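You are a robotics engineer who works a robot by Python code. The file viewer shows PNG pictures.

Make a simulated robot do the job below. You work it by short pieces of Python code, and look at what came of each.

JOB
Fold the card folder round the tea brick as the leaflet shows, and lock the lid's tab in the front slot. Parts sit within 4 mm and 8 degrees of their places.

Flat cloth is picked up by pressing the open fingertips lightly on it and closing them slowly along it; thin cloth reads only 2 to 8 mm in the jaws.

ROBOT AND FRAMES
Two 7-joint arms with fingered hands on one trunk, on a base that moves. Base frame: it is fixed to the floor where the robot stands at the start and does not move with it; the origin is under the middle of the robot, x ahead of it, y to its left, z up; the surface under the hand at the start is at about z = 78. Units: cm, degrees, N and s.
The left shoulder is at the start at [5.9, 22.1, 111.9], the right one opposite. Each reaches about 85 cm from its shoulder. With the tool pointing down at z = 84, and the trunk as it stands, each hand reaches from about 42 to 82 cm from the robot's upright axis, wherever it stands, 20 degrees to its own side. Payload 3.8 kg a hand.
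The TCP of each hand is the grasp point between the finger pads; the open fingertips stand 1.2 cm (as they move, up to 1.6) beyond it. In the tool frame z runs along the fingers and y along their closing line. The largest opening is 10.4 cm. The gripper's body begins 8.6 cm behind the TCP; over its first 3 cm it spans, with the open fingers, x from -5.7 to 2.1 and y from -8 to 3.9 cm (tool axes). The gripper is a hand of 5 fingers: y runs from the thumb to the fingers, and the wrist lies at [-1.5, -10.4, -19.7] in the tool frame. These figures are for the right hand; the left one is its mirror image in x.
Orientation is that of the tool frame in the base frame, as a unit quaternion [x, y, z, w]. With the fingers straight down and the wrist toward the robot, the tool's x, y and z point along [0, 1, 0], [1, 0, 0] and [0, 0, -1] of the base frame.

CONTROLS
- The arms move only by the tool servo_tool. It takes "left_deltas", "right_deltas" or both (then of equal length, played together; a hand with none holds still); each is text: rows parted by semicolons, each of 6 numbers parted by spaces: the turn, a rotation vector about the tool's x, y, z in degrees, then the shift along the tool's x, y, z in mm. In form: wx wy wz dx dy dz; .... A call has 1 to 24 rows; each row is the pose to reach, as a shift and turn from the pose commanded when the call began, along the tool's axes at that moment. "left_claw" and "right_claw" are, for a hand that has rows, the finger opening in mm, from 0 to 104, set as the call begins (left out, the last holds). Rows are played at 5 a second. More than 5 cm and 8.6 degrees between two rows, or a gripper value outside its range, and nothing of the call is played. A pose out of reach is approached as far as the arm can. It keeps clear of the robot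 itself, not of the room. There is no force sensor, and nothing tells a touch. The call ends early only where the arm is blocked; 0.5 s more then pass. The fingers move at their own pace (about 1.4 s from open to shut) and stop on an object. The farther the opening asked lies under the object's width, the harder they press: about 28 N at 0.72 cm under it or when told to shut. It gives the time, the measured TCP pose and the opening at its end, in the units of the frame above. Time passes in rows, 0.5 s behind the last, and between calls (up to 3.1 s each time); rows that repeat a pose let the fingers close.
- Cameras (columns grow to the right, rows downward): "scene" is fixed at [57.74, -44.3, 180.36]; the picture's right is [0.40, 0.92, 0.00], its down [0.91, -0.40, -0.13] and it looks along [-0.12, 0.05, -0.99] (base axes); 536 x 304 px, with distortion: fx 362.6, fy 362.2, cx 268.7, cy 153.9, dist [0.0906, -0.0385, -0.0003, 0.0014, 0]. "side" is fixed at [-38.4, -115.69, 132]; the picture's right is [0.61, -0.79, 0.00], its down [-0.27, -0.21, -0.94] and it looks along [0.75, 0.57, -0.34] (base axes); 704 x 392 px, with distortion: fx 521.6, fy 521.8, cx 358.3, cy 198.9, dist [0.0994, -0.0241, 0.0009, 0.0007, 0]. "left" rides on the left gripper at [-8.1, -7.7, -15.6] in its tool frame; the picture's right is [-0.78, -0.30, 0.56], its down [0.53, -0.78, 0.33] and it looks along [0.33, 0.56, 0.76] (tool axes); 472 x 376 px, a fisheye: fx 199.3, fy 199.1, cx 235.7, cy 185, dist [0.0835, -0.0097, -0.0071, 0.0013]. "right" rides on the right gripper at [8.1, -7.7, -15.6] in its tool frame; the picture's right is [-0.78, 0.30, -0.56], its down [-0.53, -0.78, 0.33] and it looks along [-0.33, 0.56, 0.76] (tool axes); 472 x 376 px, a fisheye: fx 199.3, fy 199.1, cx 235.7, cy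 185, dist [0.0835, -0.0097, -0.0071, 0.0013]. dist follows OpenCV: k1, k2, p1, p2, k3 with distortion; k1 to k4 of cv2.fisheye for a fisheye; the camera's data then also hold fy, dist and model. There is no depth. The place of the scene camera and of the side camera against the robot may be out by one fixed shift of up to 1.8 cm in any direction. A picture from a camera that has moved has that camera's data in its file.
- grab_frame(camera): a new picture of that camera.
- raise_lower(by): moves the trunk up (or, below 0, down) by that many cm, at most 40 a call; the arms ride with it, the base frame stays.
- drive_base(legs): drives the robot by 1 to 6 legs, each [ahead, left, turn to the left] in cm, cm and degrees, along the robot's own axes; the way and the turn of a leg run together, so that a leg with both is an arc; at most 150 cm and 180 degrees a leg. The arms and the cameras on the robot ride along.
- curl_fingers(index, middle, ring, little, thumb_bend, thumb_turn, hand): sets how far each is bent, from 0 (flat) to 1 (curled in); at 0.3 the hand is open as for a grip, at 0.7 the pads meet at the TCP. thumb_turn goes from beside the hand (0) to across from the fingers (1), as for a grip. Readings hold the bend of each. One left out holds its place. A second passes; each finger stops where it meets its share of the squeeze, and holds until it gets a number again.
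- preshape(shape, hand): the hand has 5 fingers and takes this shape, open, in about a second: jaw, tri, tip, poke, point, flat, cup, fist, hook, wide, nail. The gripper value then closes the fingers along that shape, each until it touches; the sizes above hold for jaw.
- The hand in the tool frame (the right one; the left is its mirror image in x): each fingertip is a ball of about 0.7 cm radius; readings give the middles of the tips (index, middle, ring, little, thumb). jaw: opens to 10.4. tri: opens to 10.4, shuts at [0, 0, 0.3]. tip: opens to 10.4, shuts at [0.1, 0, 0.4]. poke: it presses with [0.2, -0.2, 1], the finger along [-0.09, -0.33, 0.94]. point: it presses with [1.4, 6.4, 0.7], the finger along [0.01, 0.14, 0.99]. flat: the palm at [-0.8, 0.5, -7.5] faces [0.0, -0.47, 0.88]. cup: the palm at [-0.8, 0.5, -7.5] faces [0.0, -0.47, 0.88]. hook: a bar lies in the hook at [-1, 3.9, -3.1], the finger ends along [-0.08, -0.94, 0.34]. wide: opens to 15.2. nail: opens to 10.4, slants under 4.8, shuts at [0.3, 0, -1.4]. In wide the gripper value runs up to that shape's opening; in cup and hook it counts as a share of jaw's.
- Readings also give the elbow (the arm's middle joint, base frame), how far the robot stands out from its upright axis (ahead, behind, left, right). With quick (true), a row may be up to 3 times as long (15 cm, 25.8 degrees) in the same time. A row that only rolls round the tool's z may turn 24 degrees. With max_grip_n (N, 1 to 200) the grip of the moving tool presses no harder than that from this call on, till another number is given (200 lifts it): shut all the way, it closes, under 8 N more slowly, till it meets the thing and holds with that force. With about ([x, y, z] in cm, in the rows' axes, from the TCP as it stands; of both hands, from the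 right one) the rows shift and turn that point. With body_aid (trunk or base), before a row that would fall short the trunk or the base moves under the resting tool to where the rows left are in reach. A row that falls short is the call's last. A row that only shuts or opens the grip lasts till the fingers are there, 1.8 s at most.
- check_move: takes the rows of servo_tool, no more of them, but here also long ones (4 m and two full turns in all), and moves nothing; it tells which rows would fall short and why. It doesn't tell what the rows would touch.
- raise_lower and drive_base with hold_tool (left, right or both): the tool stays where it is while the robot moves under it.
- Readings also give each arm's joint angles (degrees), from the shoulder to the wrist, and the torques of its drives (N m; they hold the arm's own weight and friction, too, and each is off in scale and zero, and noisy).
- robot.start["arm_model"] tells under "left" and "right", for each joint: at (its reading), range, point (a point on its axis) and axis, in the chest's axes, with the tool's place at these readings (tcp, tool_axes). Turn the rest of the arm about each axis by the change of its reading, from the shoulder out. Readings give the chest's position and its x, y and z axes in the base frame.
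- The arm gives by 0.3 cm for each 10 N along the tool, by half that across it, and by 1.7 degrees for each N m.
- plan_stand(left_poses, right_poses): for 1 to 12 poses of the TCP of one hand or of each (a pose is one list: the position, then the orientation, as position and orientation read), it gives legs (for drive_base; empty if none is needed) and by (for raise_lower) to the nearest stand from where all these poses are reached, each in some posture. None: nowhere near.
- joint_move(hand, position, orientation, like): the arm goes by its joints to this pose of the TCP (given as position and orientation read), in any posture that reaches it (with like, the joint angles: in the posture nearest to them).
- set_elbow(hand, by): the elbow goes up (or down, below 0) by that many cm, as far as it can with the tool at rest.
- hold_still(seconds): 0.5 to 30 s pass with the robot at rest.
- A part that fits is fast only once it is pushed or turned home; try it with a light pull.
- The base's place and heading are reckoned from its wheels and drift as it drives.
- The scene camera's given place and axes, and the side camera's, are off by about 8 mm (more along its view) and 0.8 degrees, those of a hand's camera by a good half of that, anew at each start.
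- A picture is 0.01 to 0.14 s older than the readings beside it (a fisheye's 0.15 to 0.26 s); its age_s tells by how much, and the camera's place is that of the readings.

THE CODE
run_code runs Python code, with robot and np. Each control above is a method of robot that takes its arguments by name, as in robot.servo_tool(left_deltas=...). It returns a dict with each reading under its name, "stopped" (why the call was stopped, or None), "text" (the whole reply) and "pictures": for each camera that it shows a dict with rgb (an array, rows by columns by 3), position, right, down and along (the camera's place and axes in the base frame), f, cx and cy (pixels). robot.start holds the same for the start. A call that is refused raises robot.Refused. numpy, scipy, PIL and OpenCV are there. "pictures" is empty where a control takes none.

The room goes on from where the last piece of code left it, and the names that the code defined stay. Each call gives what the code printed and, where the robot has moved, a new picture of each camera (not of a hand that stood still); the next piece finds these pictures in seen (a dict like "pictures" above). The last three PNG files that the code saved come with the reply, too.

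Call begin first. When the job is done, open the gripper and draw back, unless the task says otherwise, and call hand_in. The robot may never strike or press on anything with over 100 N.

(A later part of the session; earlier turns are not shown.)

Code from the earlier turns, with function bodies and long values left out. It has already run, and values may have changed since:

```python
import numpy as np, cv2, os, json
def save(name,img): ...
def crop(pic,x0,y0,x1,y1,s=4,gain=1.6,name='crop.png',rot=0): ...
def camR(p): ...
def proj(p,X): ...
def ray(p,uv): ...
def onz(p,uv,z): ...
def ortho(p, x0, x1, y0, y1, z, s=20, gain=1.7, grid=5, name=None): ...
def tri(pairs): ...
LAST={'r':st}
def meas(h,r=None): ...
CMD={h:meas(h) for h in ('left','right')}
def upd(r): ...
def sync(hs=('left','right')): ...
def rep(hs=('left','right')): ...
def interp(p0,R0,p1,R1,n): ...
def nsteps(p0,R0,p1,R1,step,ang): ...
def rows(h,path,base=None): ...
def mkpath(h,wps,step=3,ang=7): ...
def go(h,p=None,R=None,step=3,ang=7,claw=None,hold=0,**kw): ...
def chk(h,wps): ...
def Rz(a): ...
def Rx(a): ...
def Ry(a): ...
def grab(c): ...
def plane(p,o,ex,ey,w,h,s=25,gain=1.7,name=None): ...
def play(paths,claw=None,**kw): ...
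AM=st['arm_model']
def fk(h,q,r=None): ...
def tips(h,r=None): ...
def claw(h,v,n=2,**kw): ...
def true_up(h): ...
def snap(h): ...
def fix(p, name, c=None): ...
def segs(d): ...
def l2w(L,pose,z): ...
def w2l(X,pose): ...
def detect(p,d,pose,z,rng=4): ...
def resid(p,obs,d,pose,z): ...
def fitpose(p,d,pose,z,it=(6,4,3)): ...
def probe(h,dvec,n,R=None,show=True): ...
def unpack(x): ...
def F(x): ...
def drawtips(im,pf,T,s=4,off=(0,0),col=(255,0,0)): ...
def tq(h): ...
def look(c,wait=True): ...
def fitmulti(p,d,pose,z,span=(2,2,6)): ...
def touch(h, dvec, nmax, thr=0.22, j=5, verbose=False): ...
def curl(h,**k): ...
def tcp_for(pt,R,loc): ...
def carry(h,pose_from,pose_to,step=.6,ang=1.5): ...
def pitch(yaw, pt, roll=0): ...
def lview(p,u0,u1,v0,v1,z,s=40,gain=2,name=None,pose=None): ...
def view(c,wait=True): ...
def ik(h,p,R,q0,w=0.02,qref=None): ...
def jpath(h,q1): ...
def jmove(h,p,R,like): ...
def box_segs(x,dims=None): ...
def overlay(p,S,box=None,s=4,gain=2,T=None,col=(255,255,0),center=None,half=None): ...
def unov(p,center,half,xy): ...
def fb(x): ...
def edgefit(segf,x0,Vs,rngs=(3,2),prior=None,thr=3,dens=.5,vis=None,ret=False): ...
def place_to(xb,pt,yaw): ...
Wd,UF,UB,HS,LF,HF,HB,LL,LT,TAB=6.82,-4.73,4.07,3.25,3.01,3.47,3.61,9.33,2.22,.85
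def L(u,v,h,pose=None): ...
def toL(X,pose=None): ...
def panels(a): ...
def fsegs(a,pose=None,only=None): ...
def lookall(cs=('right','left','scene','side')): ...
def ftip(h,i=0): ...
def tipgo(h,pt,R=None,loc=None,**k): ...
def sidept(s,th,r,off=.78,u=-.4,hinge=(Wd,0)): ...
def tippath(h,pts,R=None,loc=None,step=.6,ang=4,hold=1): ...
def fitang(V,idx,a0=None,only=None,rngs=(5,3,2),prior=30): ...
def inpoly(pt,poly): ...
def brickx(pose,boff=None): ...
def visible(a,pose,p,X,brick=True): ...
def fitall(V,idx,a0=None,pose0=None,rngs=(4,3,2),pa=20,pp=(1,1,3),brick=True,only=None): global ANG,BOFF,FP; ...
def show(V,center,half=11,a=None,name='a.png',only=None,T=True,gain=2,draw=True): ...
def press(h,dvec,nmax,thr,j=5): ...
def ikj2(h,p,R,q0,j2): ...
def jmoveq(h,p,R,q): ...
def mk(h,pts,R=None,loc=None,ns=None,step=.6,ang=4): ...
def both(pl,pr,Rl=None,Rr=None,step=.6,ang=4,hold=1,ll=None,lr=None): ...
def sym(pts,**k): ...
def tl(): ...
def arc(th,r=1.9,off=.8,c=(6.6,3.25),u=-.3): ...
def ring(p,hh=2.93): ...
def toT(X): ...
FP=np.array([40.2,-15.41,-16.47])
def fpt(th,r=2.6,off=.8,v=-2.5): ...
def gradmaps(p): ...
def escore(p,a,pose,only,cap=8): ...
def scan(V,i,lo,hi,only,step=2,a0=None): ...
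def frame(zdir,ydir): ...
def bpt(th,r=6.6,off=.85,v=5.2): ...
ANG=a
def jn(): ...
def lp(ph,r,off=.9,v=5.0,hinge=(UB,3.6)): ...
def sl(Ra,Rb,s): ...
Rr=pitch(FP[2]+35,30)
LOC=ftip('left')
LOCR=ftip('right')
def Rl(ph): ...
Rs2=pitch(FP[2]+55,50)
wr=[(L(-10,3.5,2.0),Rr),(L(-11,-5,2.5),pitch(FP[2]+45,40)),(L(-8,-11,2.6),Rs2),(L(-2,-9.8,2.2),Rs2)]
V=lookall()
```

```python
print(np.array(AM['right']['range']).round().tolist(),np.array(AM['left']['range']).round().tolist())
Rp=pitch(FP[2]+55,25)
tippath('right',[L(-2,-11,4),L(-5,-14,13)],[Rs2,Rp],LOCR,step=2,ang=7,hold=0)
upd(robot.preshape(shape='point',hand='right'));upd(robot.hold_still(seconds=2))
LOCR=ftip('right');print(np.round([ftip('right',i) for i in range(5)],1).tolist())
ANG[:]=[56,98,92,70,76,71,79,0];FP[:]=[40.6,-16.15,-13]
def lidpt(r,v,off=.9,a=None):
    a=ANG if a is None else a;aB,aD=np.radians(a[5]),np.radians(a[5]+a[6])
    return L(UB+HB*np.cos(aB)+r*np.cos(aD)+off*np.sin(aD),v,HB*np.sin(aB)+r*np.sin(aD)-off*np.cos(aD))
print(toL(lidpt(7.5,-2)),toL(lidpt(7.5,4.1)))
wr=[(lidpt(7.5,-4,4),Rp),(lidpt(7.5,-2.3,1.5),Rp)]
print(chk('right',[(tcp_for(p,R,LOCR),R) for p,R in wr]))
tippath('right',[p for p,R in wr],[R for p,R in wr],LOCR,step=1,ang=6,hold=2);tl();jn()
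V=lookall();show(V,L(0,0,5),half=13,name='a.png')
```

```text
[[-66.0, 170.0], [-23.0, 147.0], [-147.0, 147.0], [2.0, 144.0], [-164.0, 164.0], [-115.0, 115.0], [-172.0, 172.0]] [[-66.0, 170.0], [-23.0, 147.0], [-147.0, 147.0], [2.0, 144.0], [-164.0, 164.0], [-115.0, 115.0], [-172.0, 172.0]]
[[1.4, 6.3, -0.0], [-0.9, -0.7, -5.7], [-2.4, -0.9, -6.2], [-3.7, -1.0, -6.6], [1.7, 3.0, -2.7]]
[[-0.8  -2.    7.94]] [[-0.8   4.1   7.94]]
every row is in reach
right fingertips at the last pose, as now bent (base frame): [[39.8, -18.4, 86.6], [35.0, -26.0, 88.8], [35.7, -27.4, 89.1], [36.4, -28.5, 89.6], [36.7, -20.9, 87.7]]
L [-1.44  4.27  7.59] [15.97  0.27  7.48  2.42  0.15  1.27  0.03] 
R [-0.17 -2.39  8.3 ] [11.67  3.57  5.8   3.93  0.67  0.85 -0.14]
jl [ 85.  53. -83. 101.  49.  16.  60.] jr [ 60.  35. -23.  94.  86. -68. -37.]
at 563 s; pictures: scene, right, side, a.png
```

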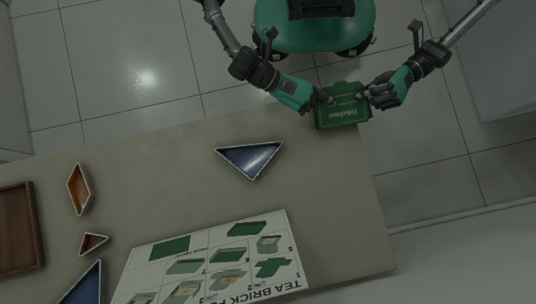

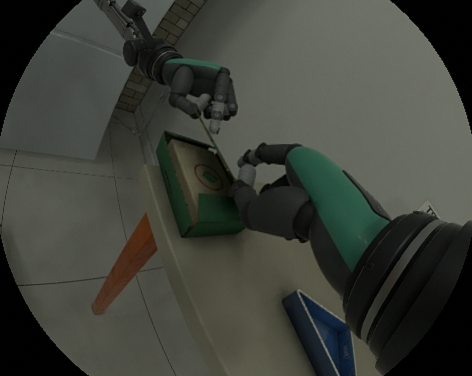

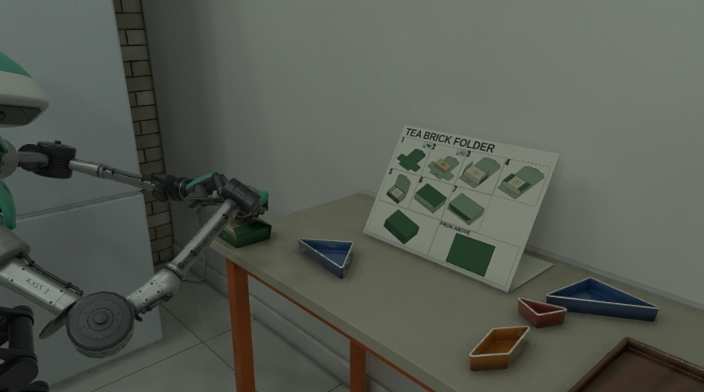

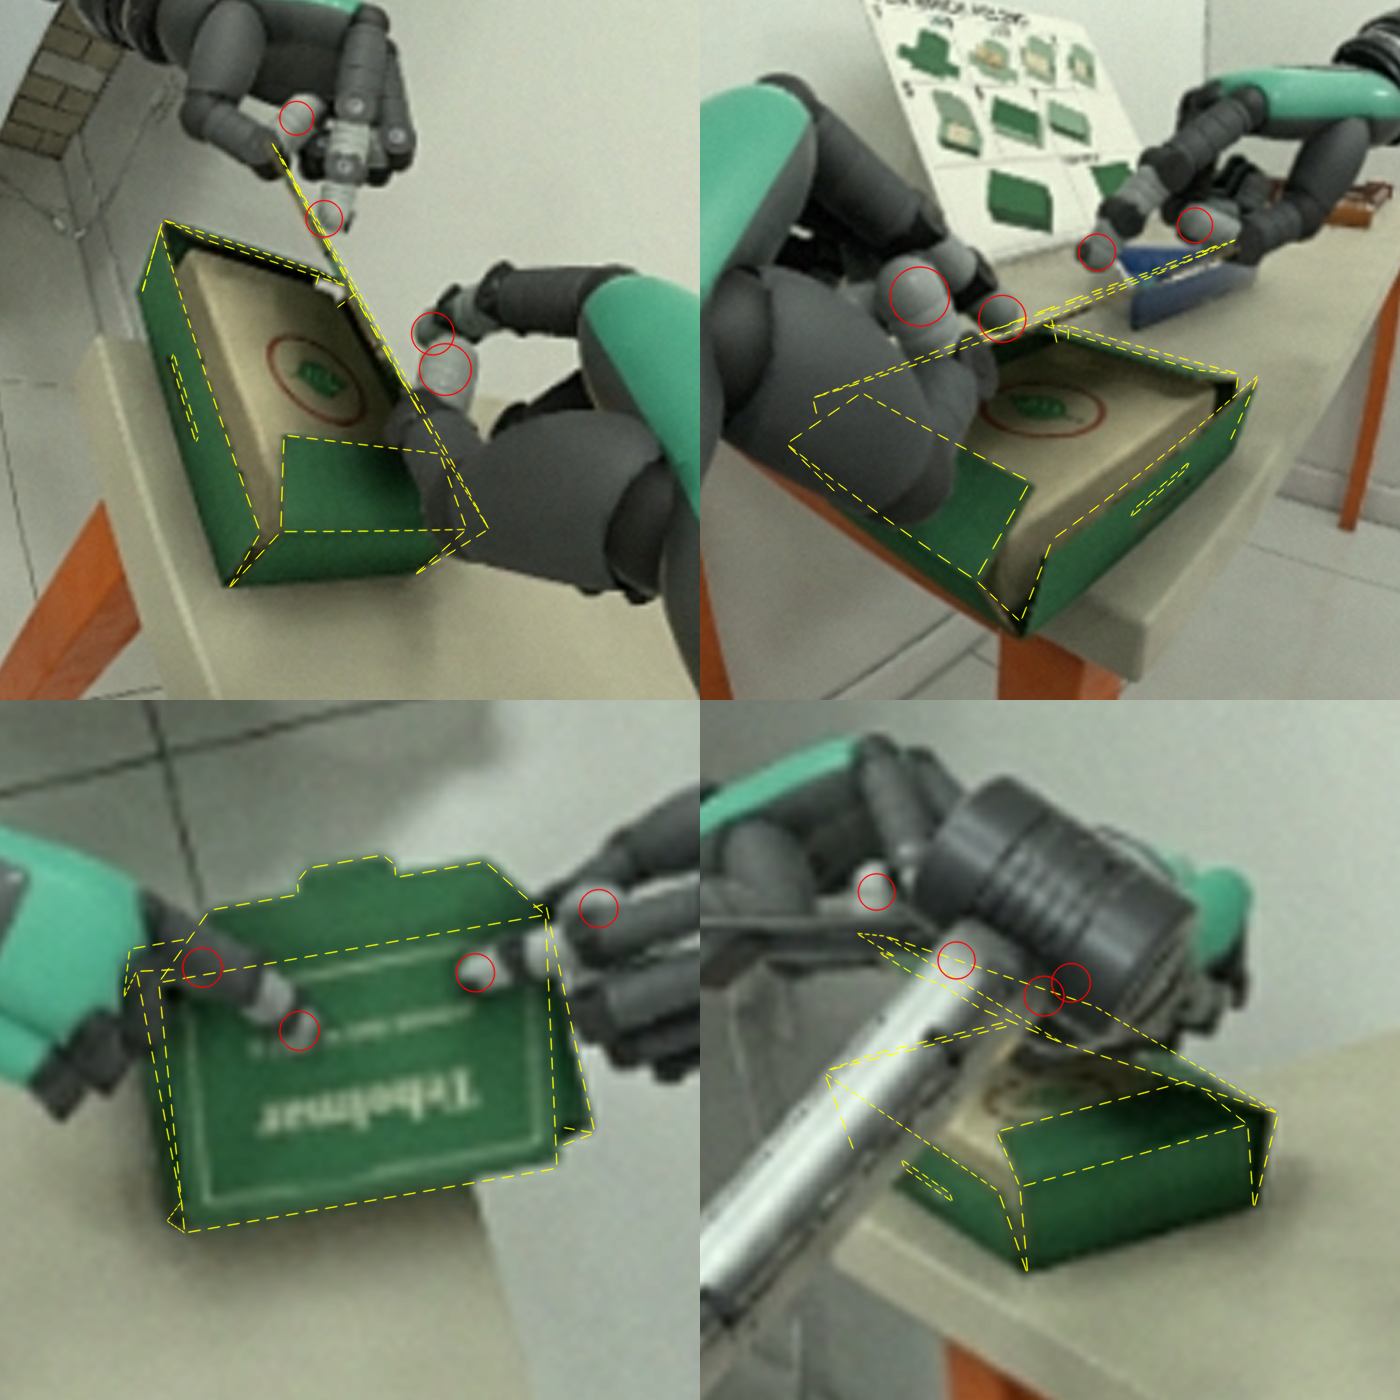

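```python
print(np.round([ftip('right',i) for i in range(5)],1).tolist());LOCR=ftip('right')
tippath('right',[lidpt(7.5,-3.2,2.1),lidpt(7.5,-5.0,1.9),lidpt(7.5,-5.0,.95)],Rp,LOCR,step=.6,hold=2);tl()
tippath('left',[lidpt(7.9,4.7,2.2)],None,LOC,step=.5,hold=2);tl()
V=lookall();fitall(V,[0,1,2,3,5,6],brick=False,rngs=(4,3,2));show(V,L(0,0,5),half=13,name='a.png')
```

```text
[[1.4, 6.3, -0.0], [-0.9, -0.7, -5.7], [-2.4, -0.9, -6.2], [-3.7, -1.0, -6.6], [1.8, 3.1, -2.6]]
L [-1.54  4.32  7.71] [16.49  0.84  6.9   2.59  0.01  1.25  0.03] 
R [-0.32 -5.05  8.08] [12.18  4.75  6.43  3.77  0.75  0.92 -0.14]
L [-0.51  4.35  9.12] [16.04  1.04  7.37  2.31  0.1   1.32  0.01] 
R [-0.35 -4.97  8.07] [11.68  5.48  6.59  3.81  0.71  0.85 -0.18]
n [85, 88, 108, 74] med 0.51
angles {'aL': 59.7, 'bL': 91.3, 'aR': 82.1, 'bR': 76.3, 'aF': 76.0, 'aB': 67.1, 'aLid': 79.9, 'aT': 0.0} pose [ 40.46 -15.98 -11.76] brick [-0.08 -0.09 -0.58]
at 567 s; pictures: scene, right, left, side, a.png
```

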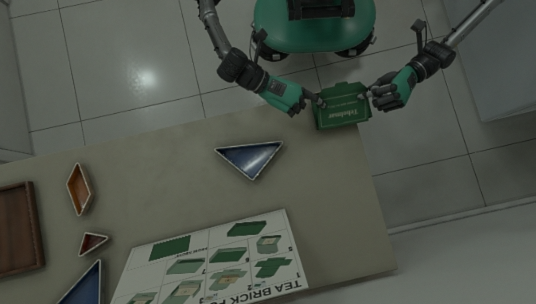

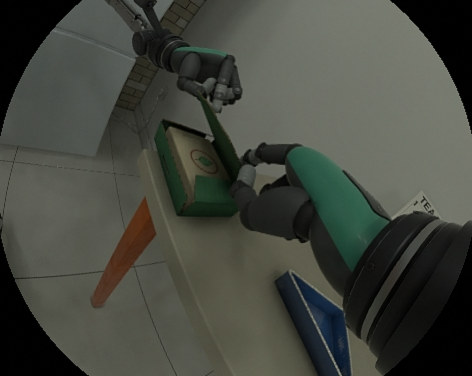

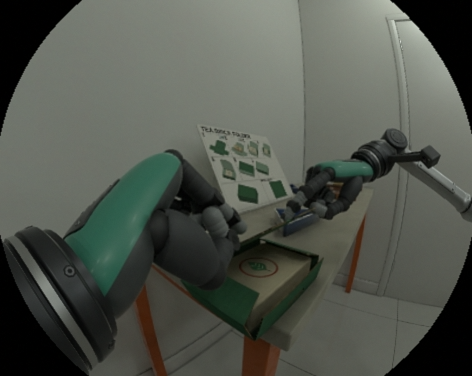

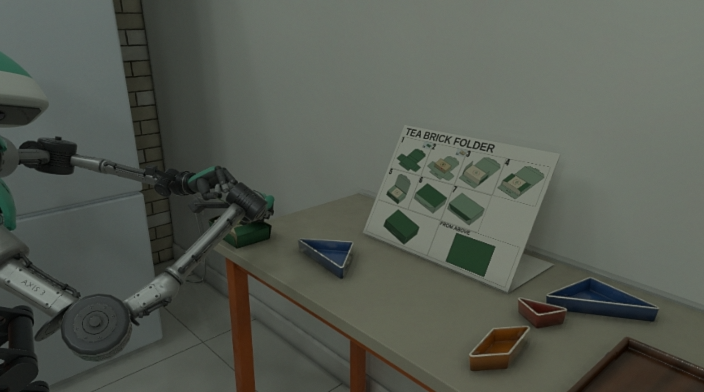

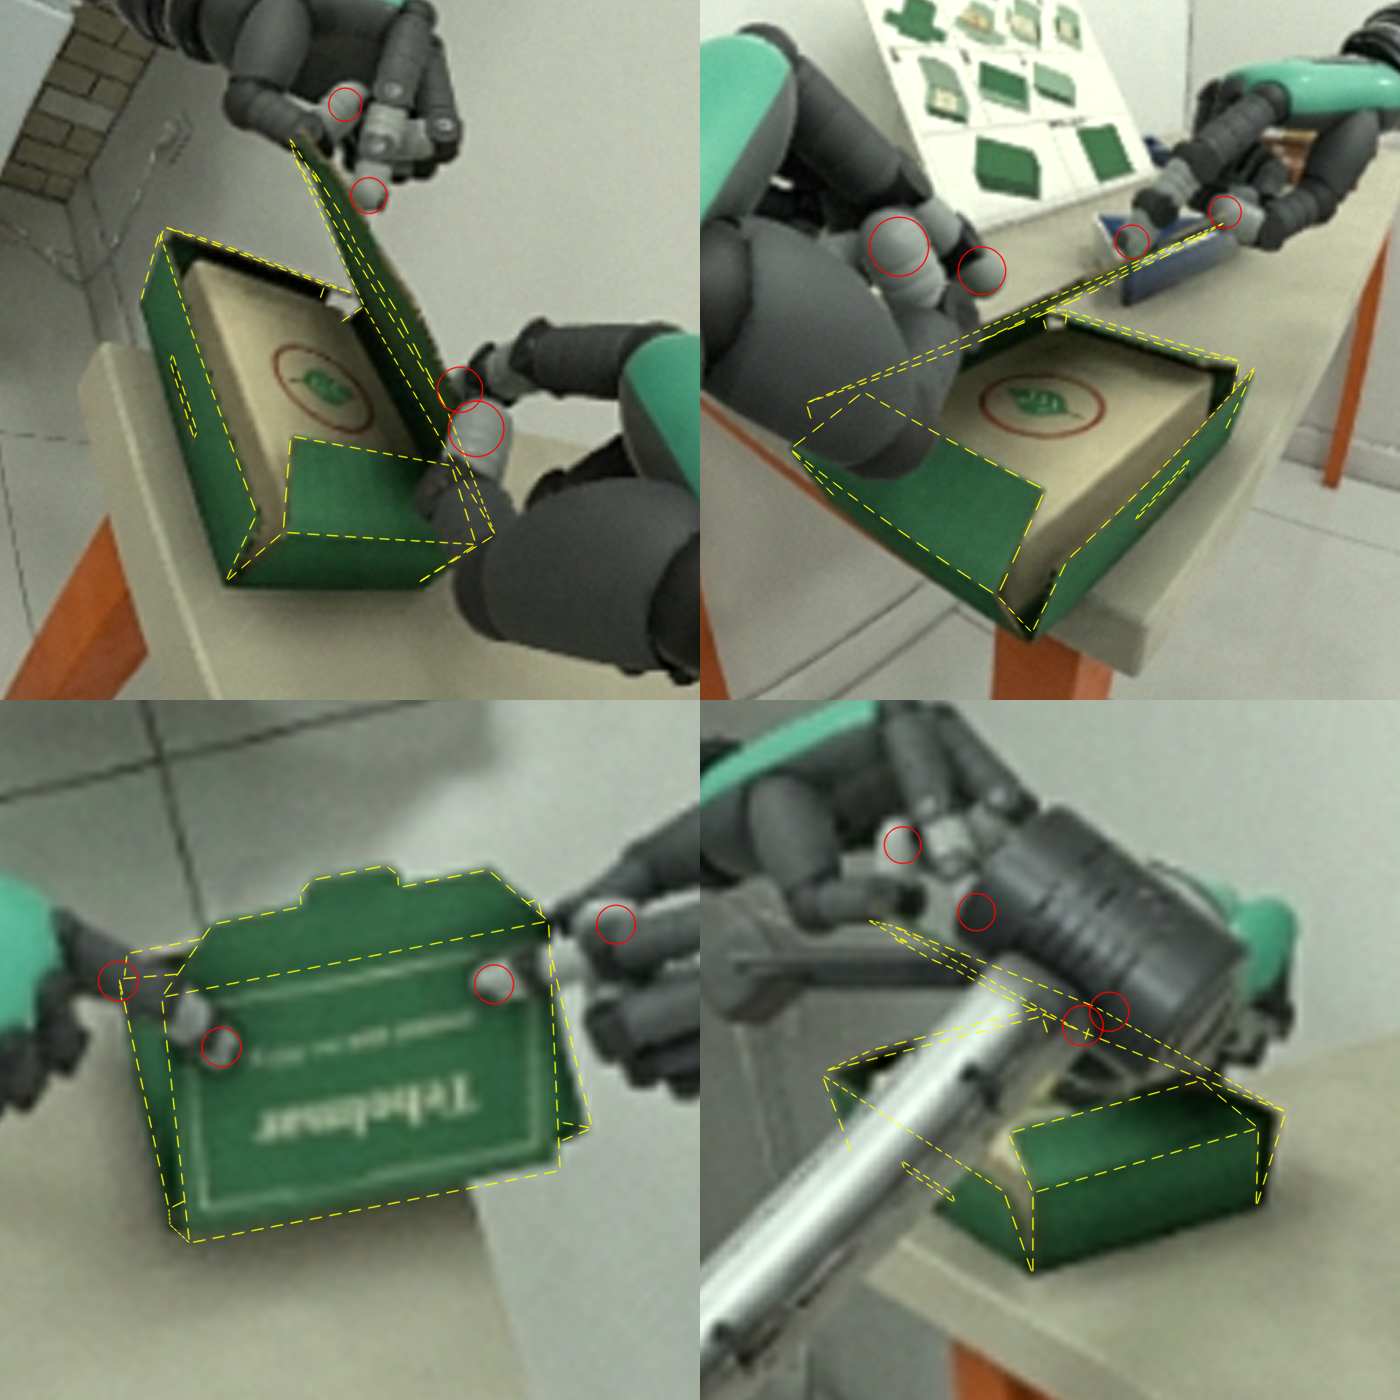

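```python
FP[:]=[40.55,-16.1,-12.3]
Rlw=CMD['left'][1].copy();LOC=np.array([-.21,.04,.28])
wl=[L(-1,10.5,9),L(-1.3,11,2),sidept(1,56,2.2,1.1,-1.3)]
print(chk('left',[(tcp_for(p,Rlw,LOC),Rlw) for p in wl]))
tippath('left',wl,Rlw,LOC,step=1.3,hold=1);tl()
tippath('left',[sidept(1,th,2.25,.85,-1.3) for th in (64,72,80,87,92)],Rlw,LOC,step=.3,hold=2);tl();jn()
V=lookall();ANG[0:2]=[88,72];fitall(V,[0,1,2,3,5,6],brick=False,rngs=(4,3,2));show(V,L(0,0,4),half=12,name='a.png')
```

```text
every row is in reach
left fingertips at the last pose, as now bent (base frame): [[41.0, -7.2, 79.4], [42.4, -2.4, 80.5], [43.6, -1.3, 79.7], [44.6, -0.4, 79.3], [41.2, -3.2, 81.2]]
L [-1.46  8.8   1.38] [15.27  1.81  7.5   2.77  0.26  1.26  0.02] 
R [-0.35 -5.    8.08] [11.61  5.13  6.56  3.64  0.74  0.84 -0.22]
L [-1.14  7.23  2.43] [15.91  0.74  7.2   2.83  0.2   1.36  0.01] 
R [-0.35 -5.    8.07] [11.62  5.4   6.5   3.54  0.8   0.86 -0.18]
jl [ 82.  54. -87.  96.  45.  24.  62.] jr [ 59.  37. -20.  93.  88. -69. -40.]
n [103, 86, 93, 67] med 0.43
angles {'aL': 91.3, 'bL': 73.6, 'aR': 82.6, 'bR': 74.1, 'aF': 76.0, 'aB': 69.0, 'aLid': 76.8, 'aT': 0.0} pose [ 40.39 -16.53 -12.72] brick [-0.08 -0.09 -0.58]
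at 573 s; pictures: scene, left, side, a.png
```

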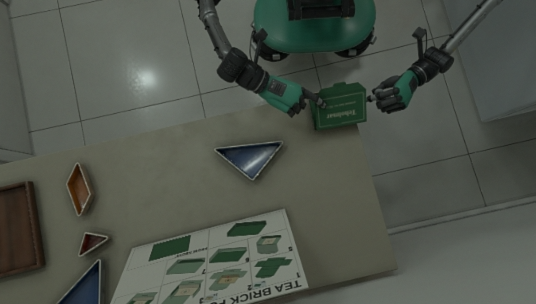

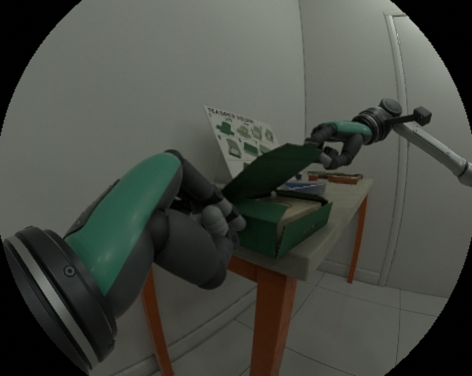

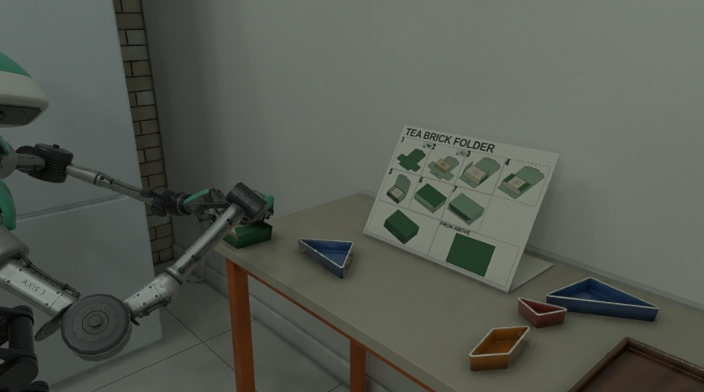

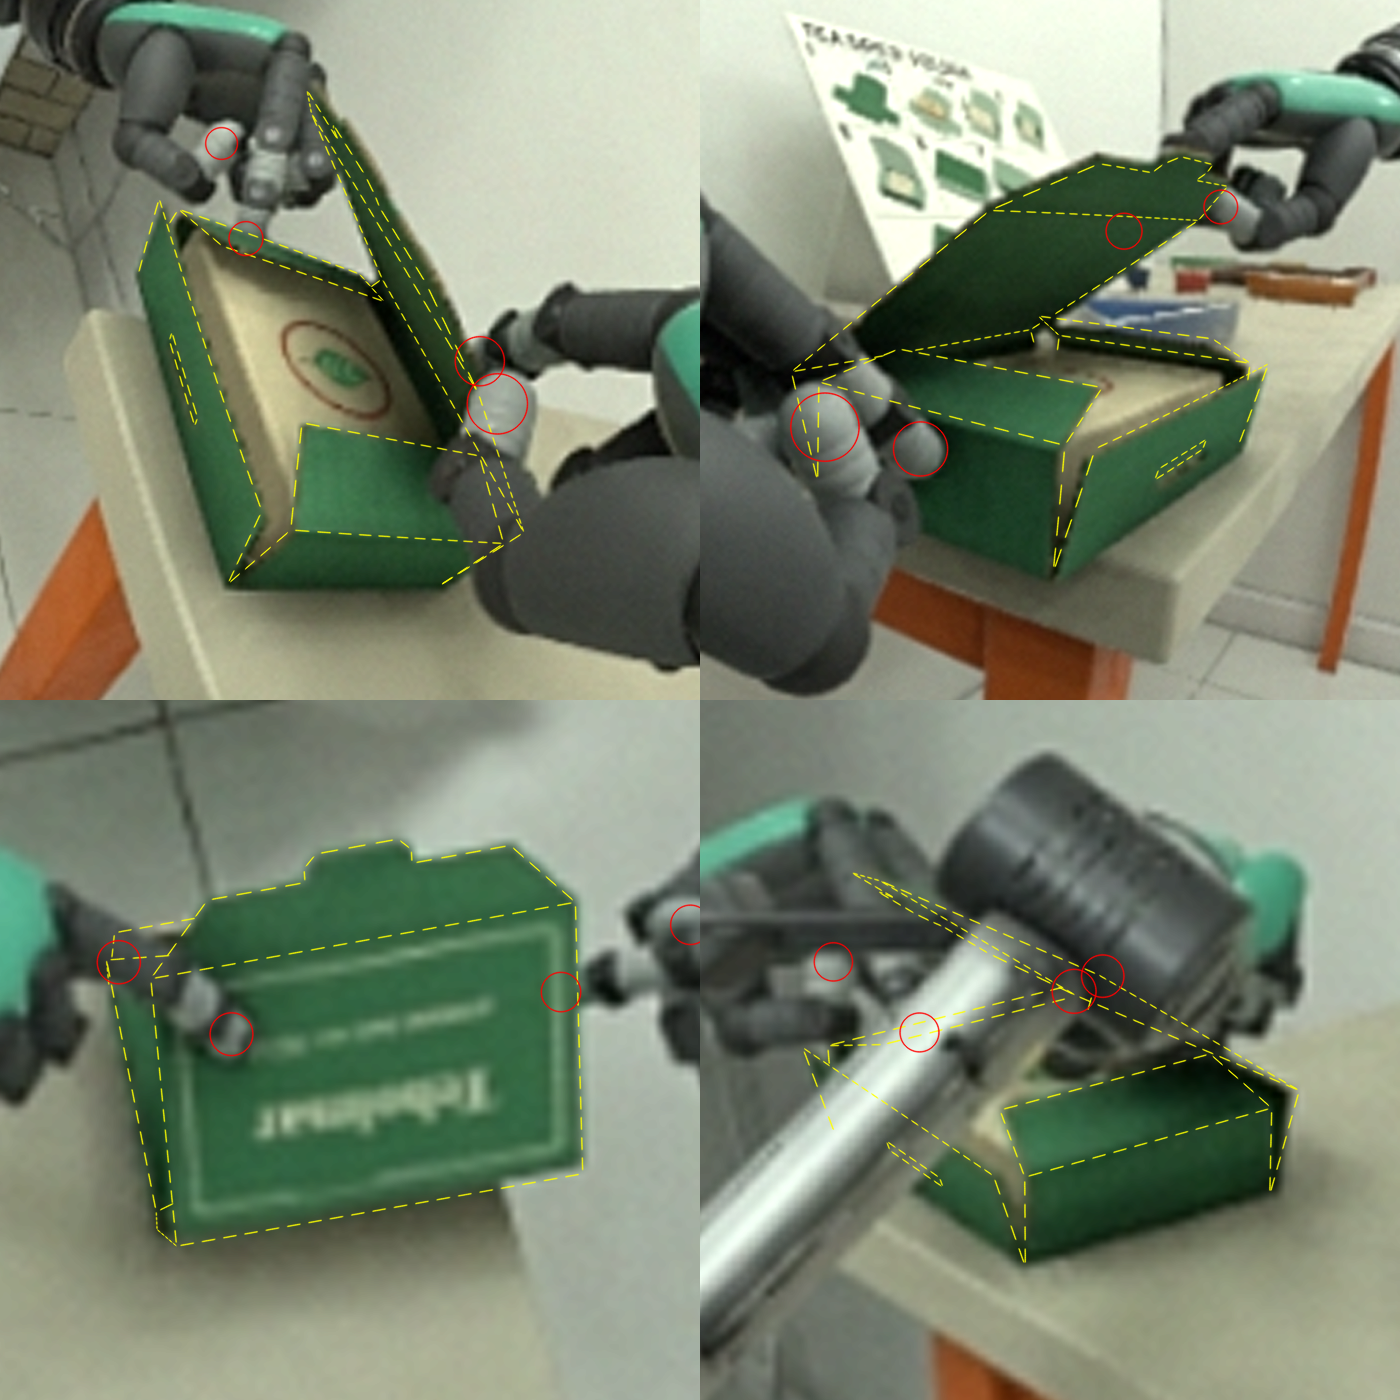

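```python
print(ring(V['right'],3.1),ring(V['left'],3.1))
def lida(aB,tot,r,v,off=.9):
    a=ANG.copy();a[5]=aB;a[6]=tot-aB;return lidpt(r,v,off,a)
tippath('right',[lida(70,t,7.5,-4.8) for t in (150,156,162,168)],Rp,LOCR,step=.5,hold=2);tl()
V=lookall();ANG[:]=[90,84,82,92,76,70,98,0];fitall(V,[0,1,2,3,5,6],brick=False,rngs=(4,3,2));show(V,L(0,0,4),half=12,name='a.png')
```

```text
[0.07 0.   2.18] [5.49 4.24 8.88]
L [-1.39  7.95  2.33] [15.99  1.5   7.13  2.44  0.21  1.31  0.02] 
R [-1.69 -5.07  5.82] [11.12  6.22  6.22  3.58  0.72  0.65 -0.15]
n [64, 83, 100, 52] med 0.46
angles {'aL': 85.8, 'bL': 128.1, 'aR': 82.9, 'bR': 116.9, 'aF': 76.0, 'aB': 69.2, 'aLid': 96.6, 'aT': 0.0} pose [ 40.26 -16.47 -13.28] brick [-0.08 -0.09 -0.58]
at 575 s; pictures: scene, right, side, a.png
```

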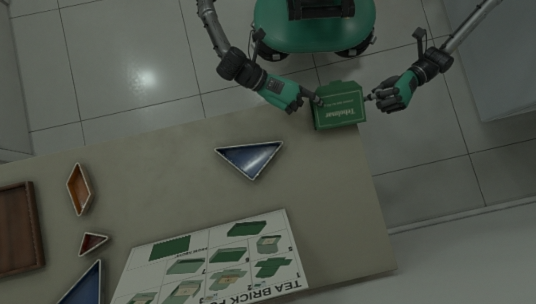

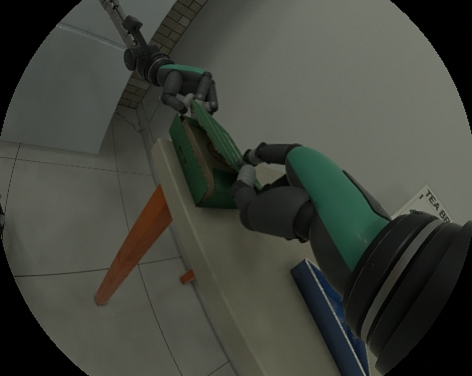

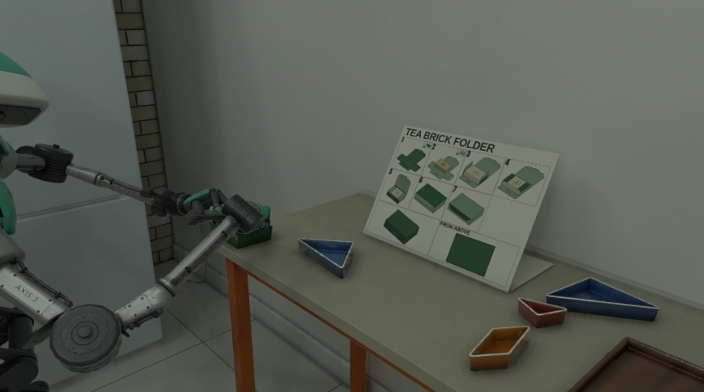

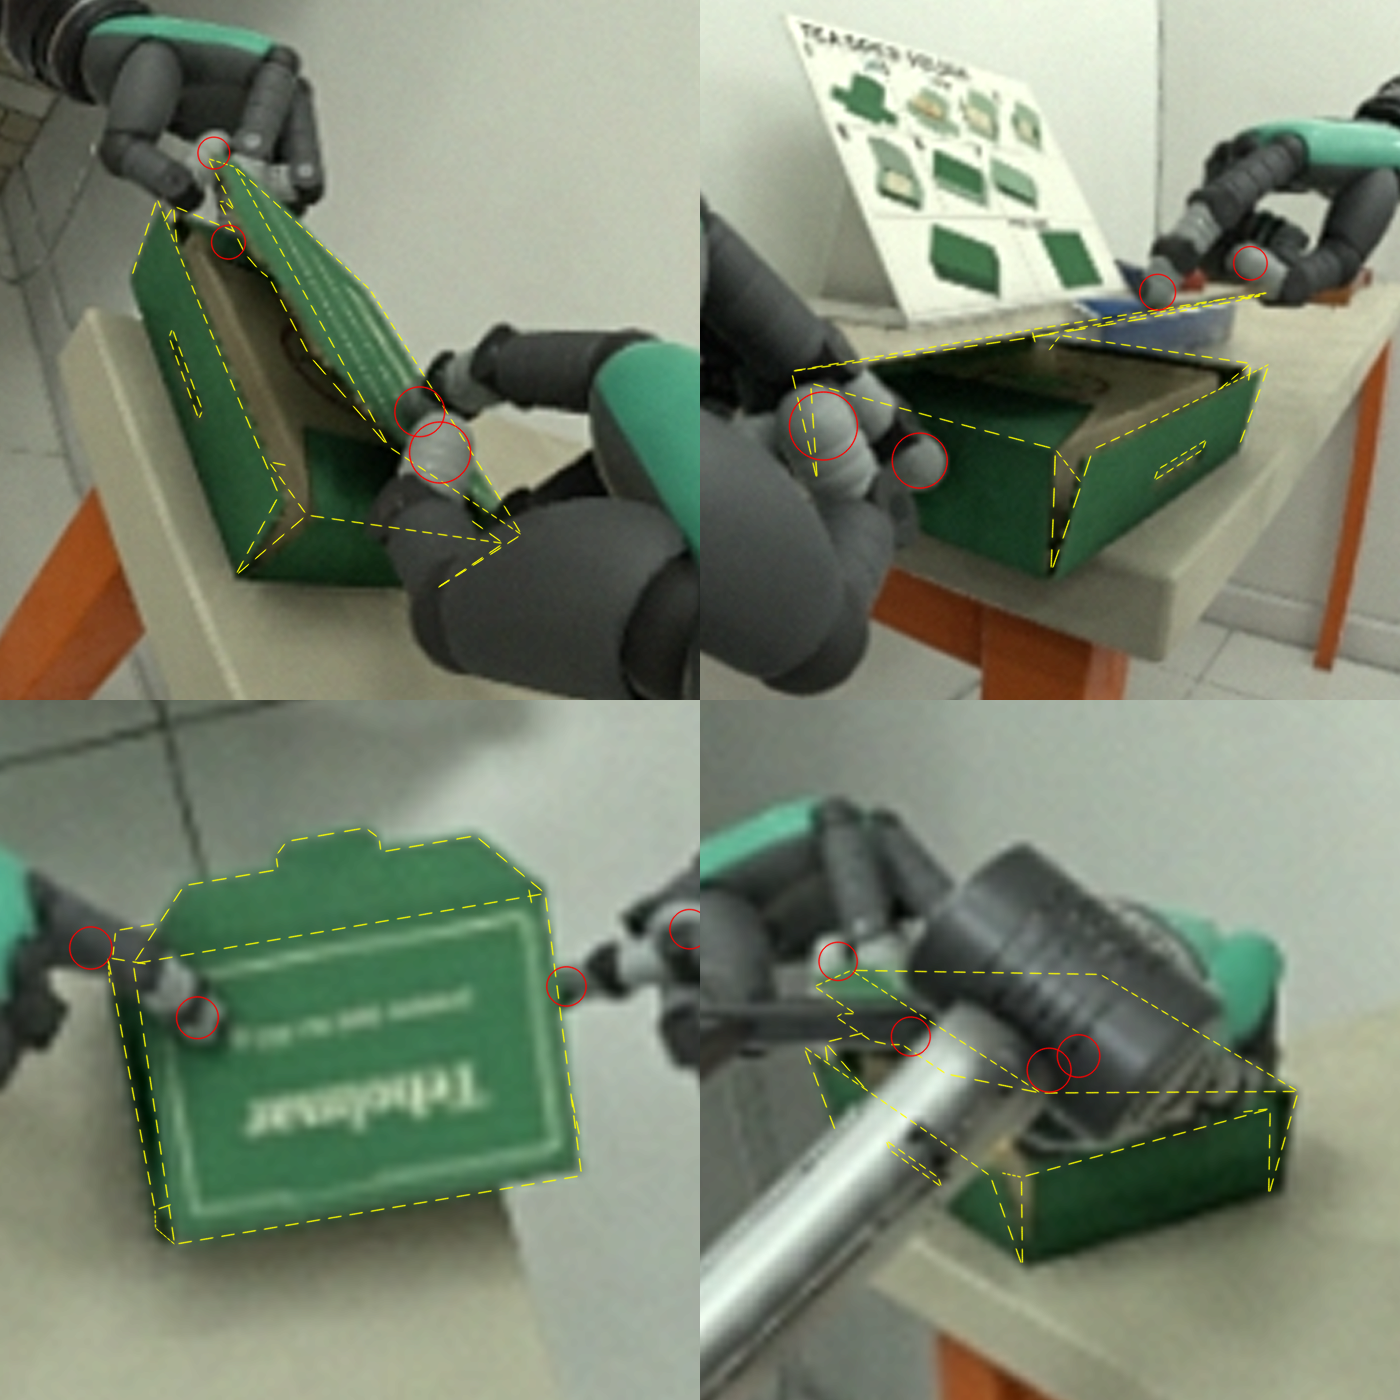

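```python
ANG[:]=[86,88,83,91,76,69,97,0]
tippath('left',[L(-1.3,10,2.4),L(-1,17,3)],Rlw,LOC,step=1,hold=0)
upd(robot.preshape(shape='wide',hand='left'));upd(robot.hold_still(seconds=1))
c20,s20=np.cos(np.radians(20)),np.sin(np.radians(20))
Rpin=frame([0,-c20,-s20],[1,0,.06])
go('left',L(0,15,3.5),Rpin,step=2,ang=6,claw=125,hold=5,max_grip_n=10)
print(LAST['r']['left_opening'],np.round([ftip('left',i) for i in range(5)],2).tolist());print(toL(tips('left')));jn()
print(chk('left',[(L(0,6,2),Rpin)]))
V=lookall();fitall(V,[0,2,4,5,6],brick=False,rngs=(4,3,2));show(V,L(0,4,3),half=15,name='a.png')
print(toT(L(5,5,0)),toT(L(-5,5,0)))
```

```text
12.54 [[-0.64, 6.91, -0.38], [1.14, 6.89, -0.27], [2.67, 6.93, -0.55], [4.45, 6.64, -2.55], [0.05, -7.06, -0.41]]
[[ 6.86 14.76  4.63]
 [ 6.94 15.26  2.92]
 [ 7.07 16.05  1.59]
 [ 6.88 18.55  0.59]
 [-7.05 15.32  3.27]]
jl [ 102.   66. -103.  106.   49.    5.  106.] jr [ 54.  38. -19.  95.  89. -68. -42.]
every row is in reach
left fingertips at the last pose, as now bent (base frame): [[48.3, -12.4, 81.3], [48.5, -12.0, 79.6], [48.8, -11.1, 78.2], [49.2, -8.7, 77.3], [34.9, -8.7, 80.0]]
n [110, 113, 74, 51] med 0.35
angles {'aL': 87.7, 'bL': 88.0, 'aR': 82.9, 'bR': 91.0, 'aF': 80.5, 'aB': 71.1, 'aLid': 92.9, 'aT': 0.0} pose [ 40.13 -16.48 -13.31] brick [-0.08 -0.09 -0.58]
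[[11.76  0.32]] [[ 1.78 -0.34]]
at 583 s; pictures: scene, left, side, a.png
```

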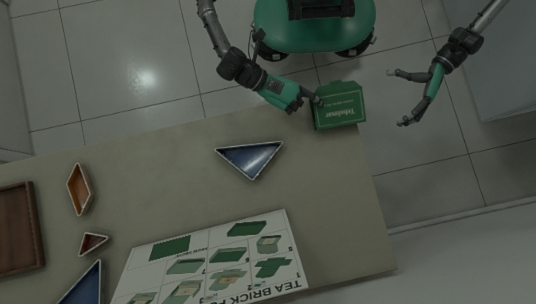

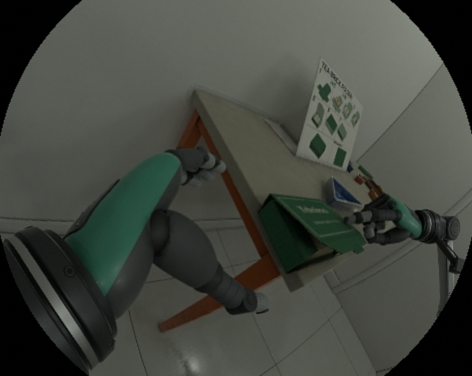

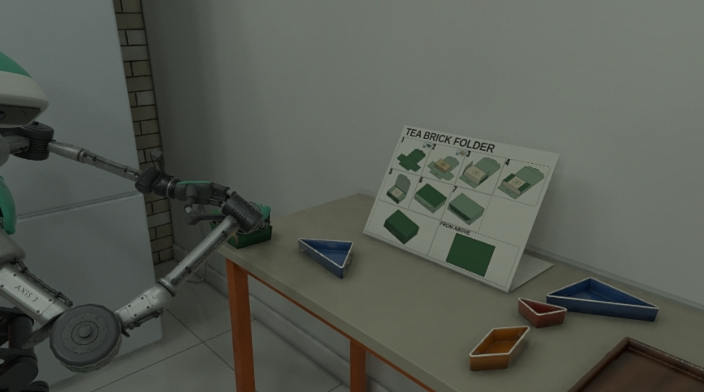

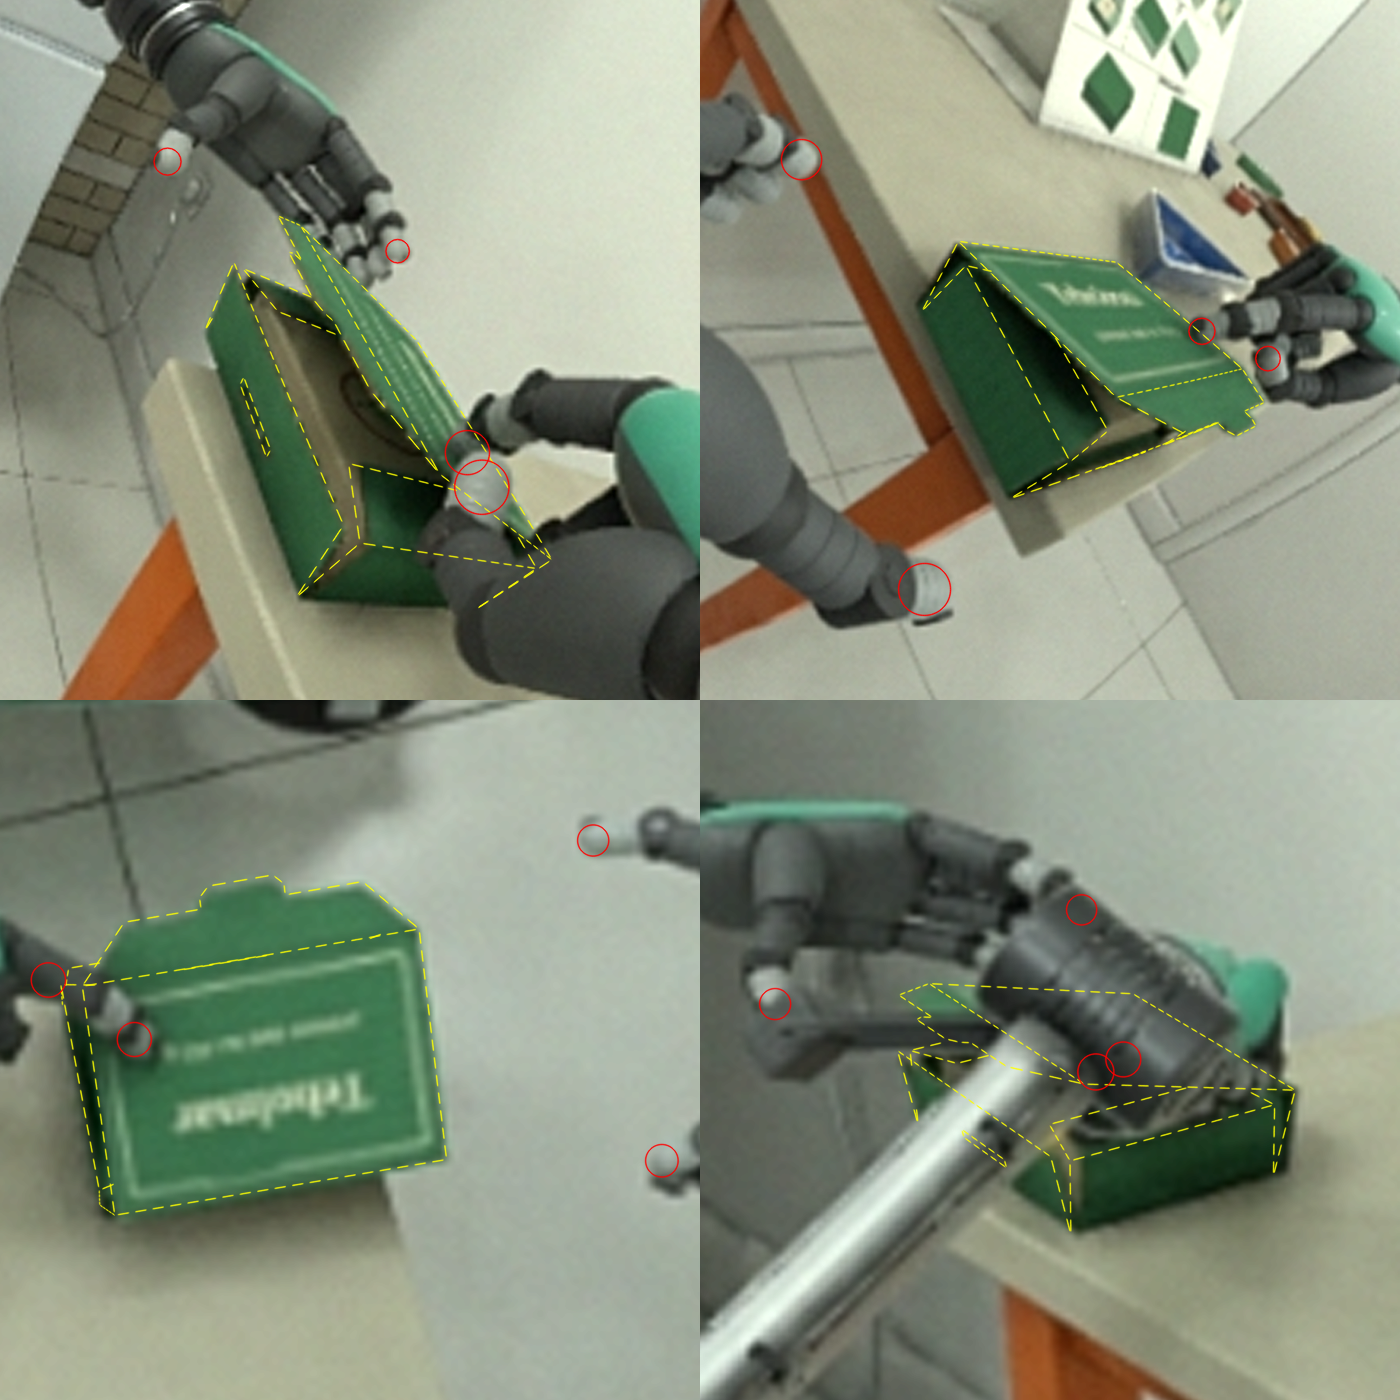

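```python
FP[:]=[40.2,-16.48,-13.3]
go('left',L(0,11,2),Rpin,step=1.5)
go('left',L(0,6.7,1.8),Rpin,step=.8,hold=1)
claw('left',110,3)
print(LAST['r']['left_opening']);print(toL(tips('left')));tl();jn()
V=lookall();show(V,L(0,3,3),half=12,name='a.png')
```

```text
10.95
[[ 6.09  6.14  2.83]
 [ 6.24  6.67  1.17]
 [ 6.47  7.63 -0.2 ]
 [ 6.27  9.88 -1.03]
 [-6.29  6.79  1.67]]
L [6.09 6.14 2.83] [15.48  1.53  7.12  3.07 -0.15  1.38 -0.03] 
R [-1.39 -5.07  5.78] [10.88  5.8   6.32  3.81  0.66  0.81 -0.19]
jl [ 74.  53. -72. 104.  43. -10. 100.] jr [ 54.  38. -19.  95.  89. -68. -42.]
at 588 s; pictures: scene, left, side, a.png
```

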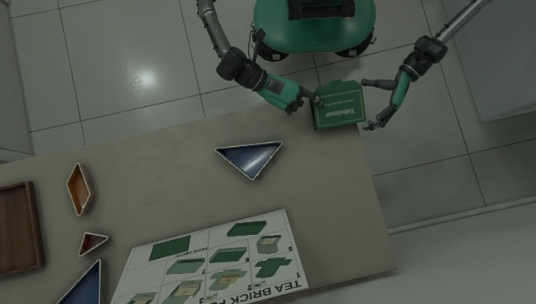

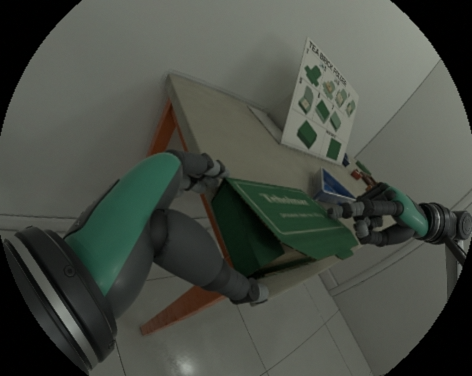

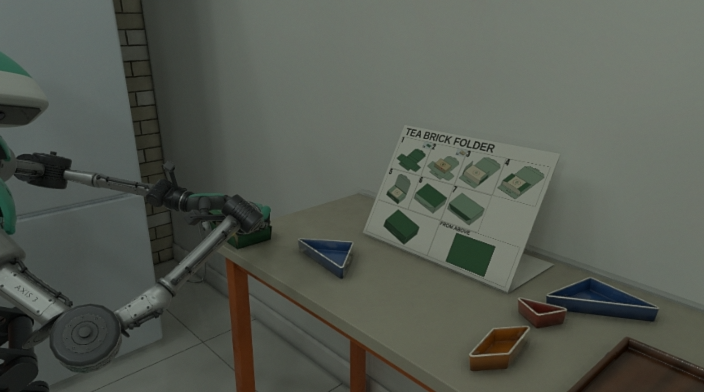

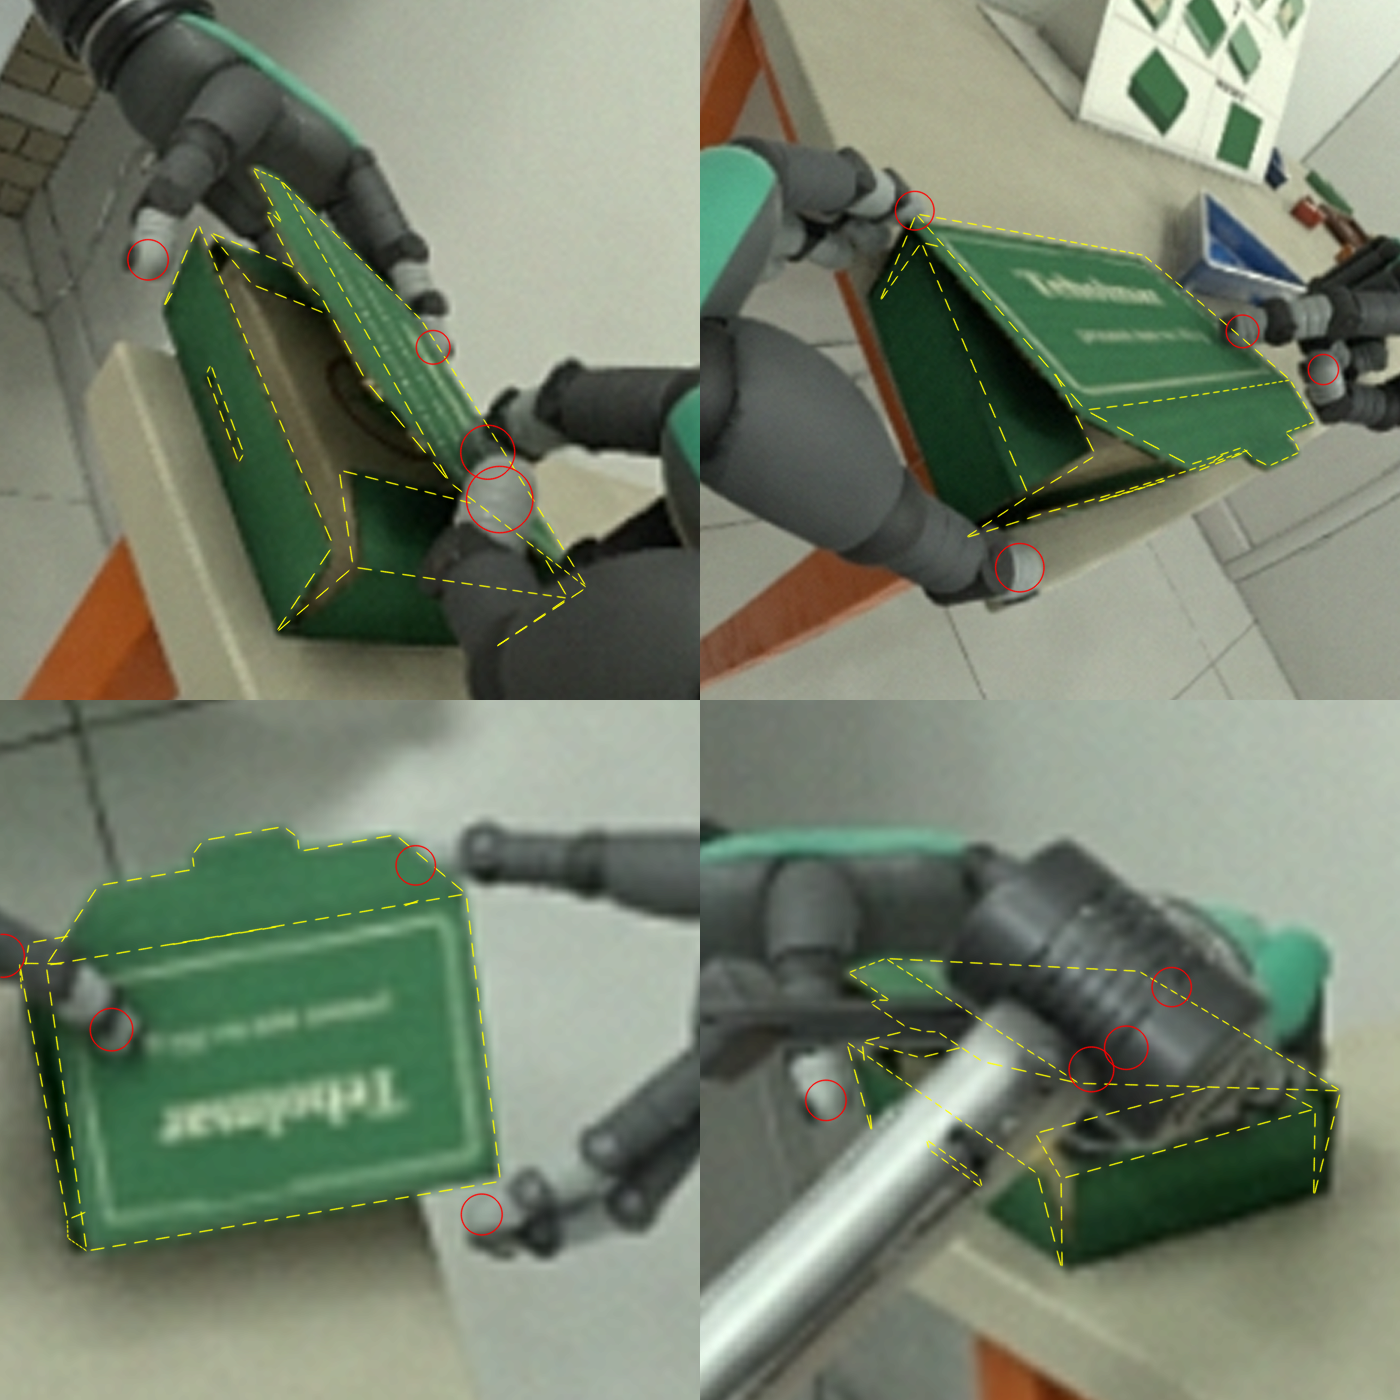

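```python
go('left',L(0.05,6.05,1.55),Rpin,step=.4,hold=1);print(toL(tips('left')))
pr0=CMD['right'][0].copy();eu=Rz(FP[2])@np.array([1,0,0.]);ev=Rz(FP[2])@np.array([0,1,0.]);eh=np.array([0,0,1.])
for op,ul,dr in ((105,0.05,0),(101,-.08,.3),(97,-.2,.6)):
    play({'left':[(L(ul,6.05,1.55),Rpin)]*3,'right':[(pr0-eu*dr,CMD['right'][1])]*3},claw={'left':op})
    print(LAST['r']['left_opening'],toL(tips('left'))[[0,1,4]].round(2).tolist(),toL(tips('right')[0]))
V=lookall();ANG[4:7]=[84,80,85];fitall(V,[0,2,4,5,6],brick=False,rngs=(4,3,2));show(V,L(0,2,3),half=12,name='a.png')
```

```text
[[ 6.22  5.5   2.39]
 [ 6.33  5.99  0.74]
 [ 6.55  6.95 -0.63]
 [ 6.35  9.21 -1.46]
 [-6.13  6.02  1.2 ]]
8.88 [[5.29, 5.24, 2.23], [5.35, 5.85, 0.74], [-5.04, 5.69, 1.3]] [[-1.32 -5.05  5.91]]
10.36 [[5.61, 5.36, 2.22], [5.68, 5.72, 0.5], [-5.72, 5.9, 1.1]] [[-1.61 -4.81  5.68]]
9.78 [[4.83, 5.07, 2.25], [5.06, 5.78, 0.64], [-6.06, 5.78, 1.14]] [[-1.83 -4.79  5.67]]
n [46, 68, 94, 65] med 0.47
angles {'aL': 84.9, 'bL': 88.0, 'aR': 86.0, 'bR': 91.0, 'aF': 86.2, 'aB': 80.0, 'aLid': 85.9, 'aT': 0.0} pose [ 40.02 -16.83 -11.9 ] brick [-0.08 -0.09 -0.58]
at 593 s; pictures: scene, right, left, side, a.png
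```

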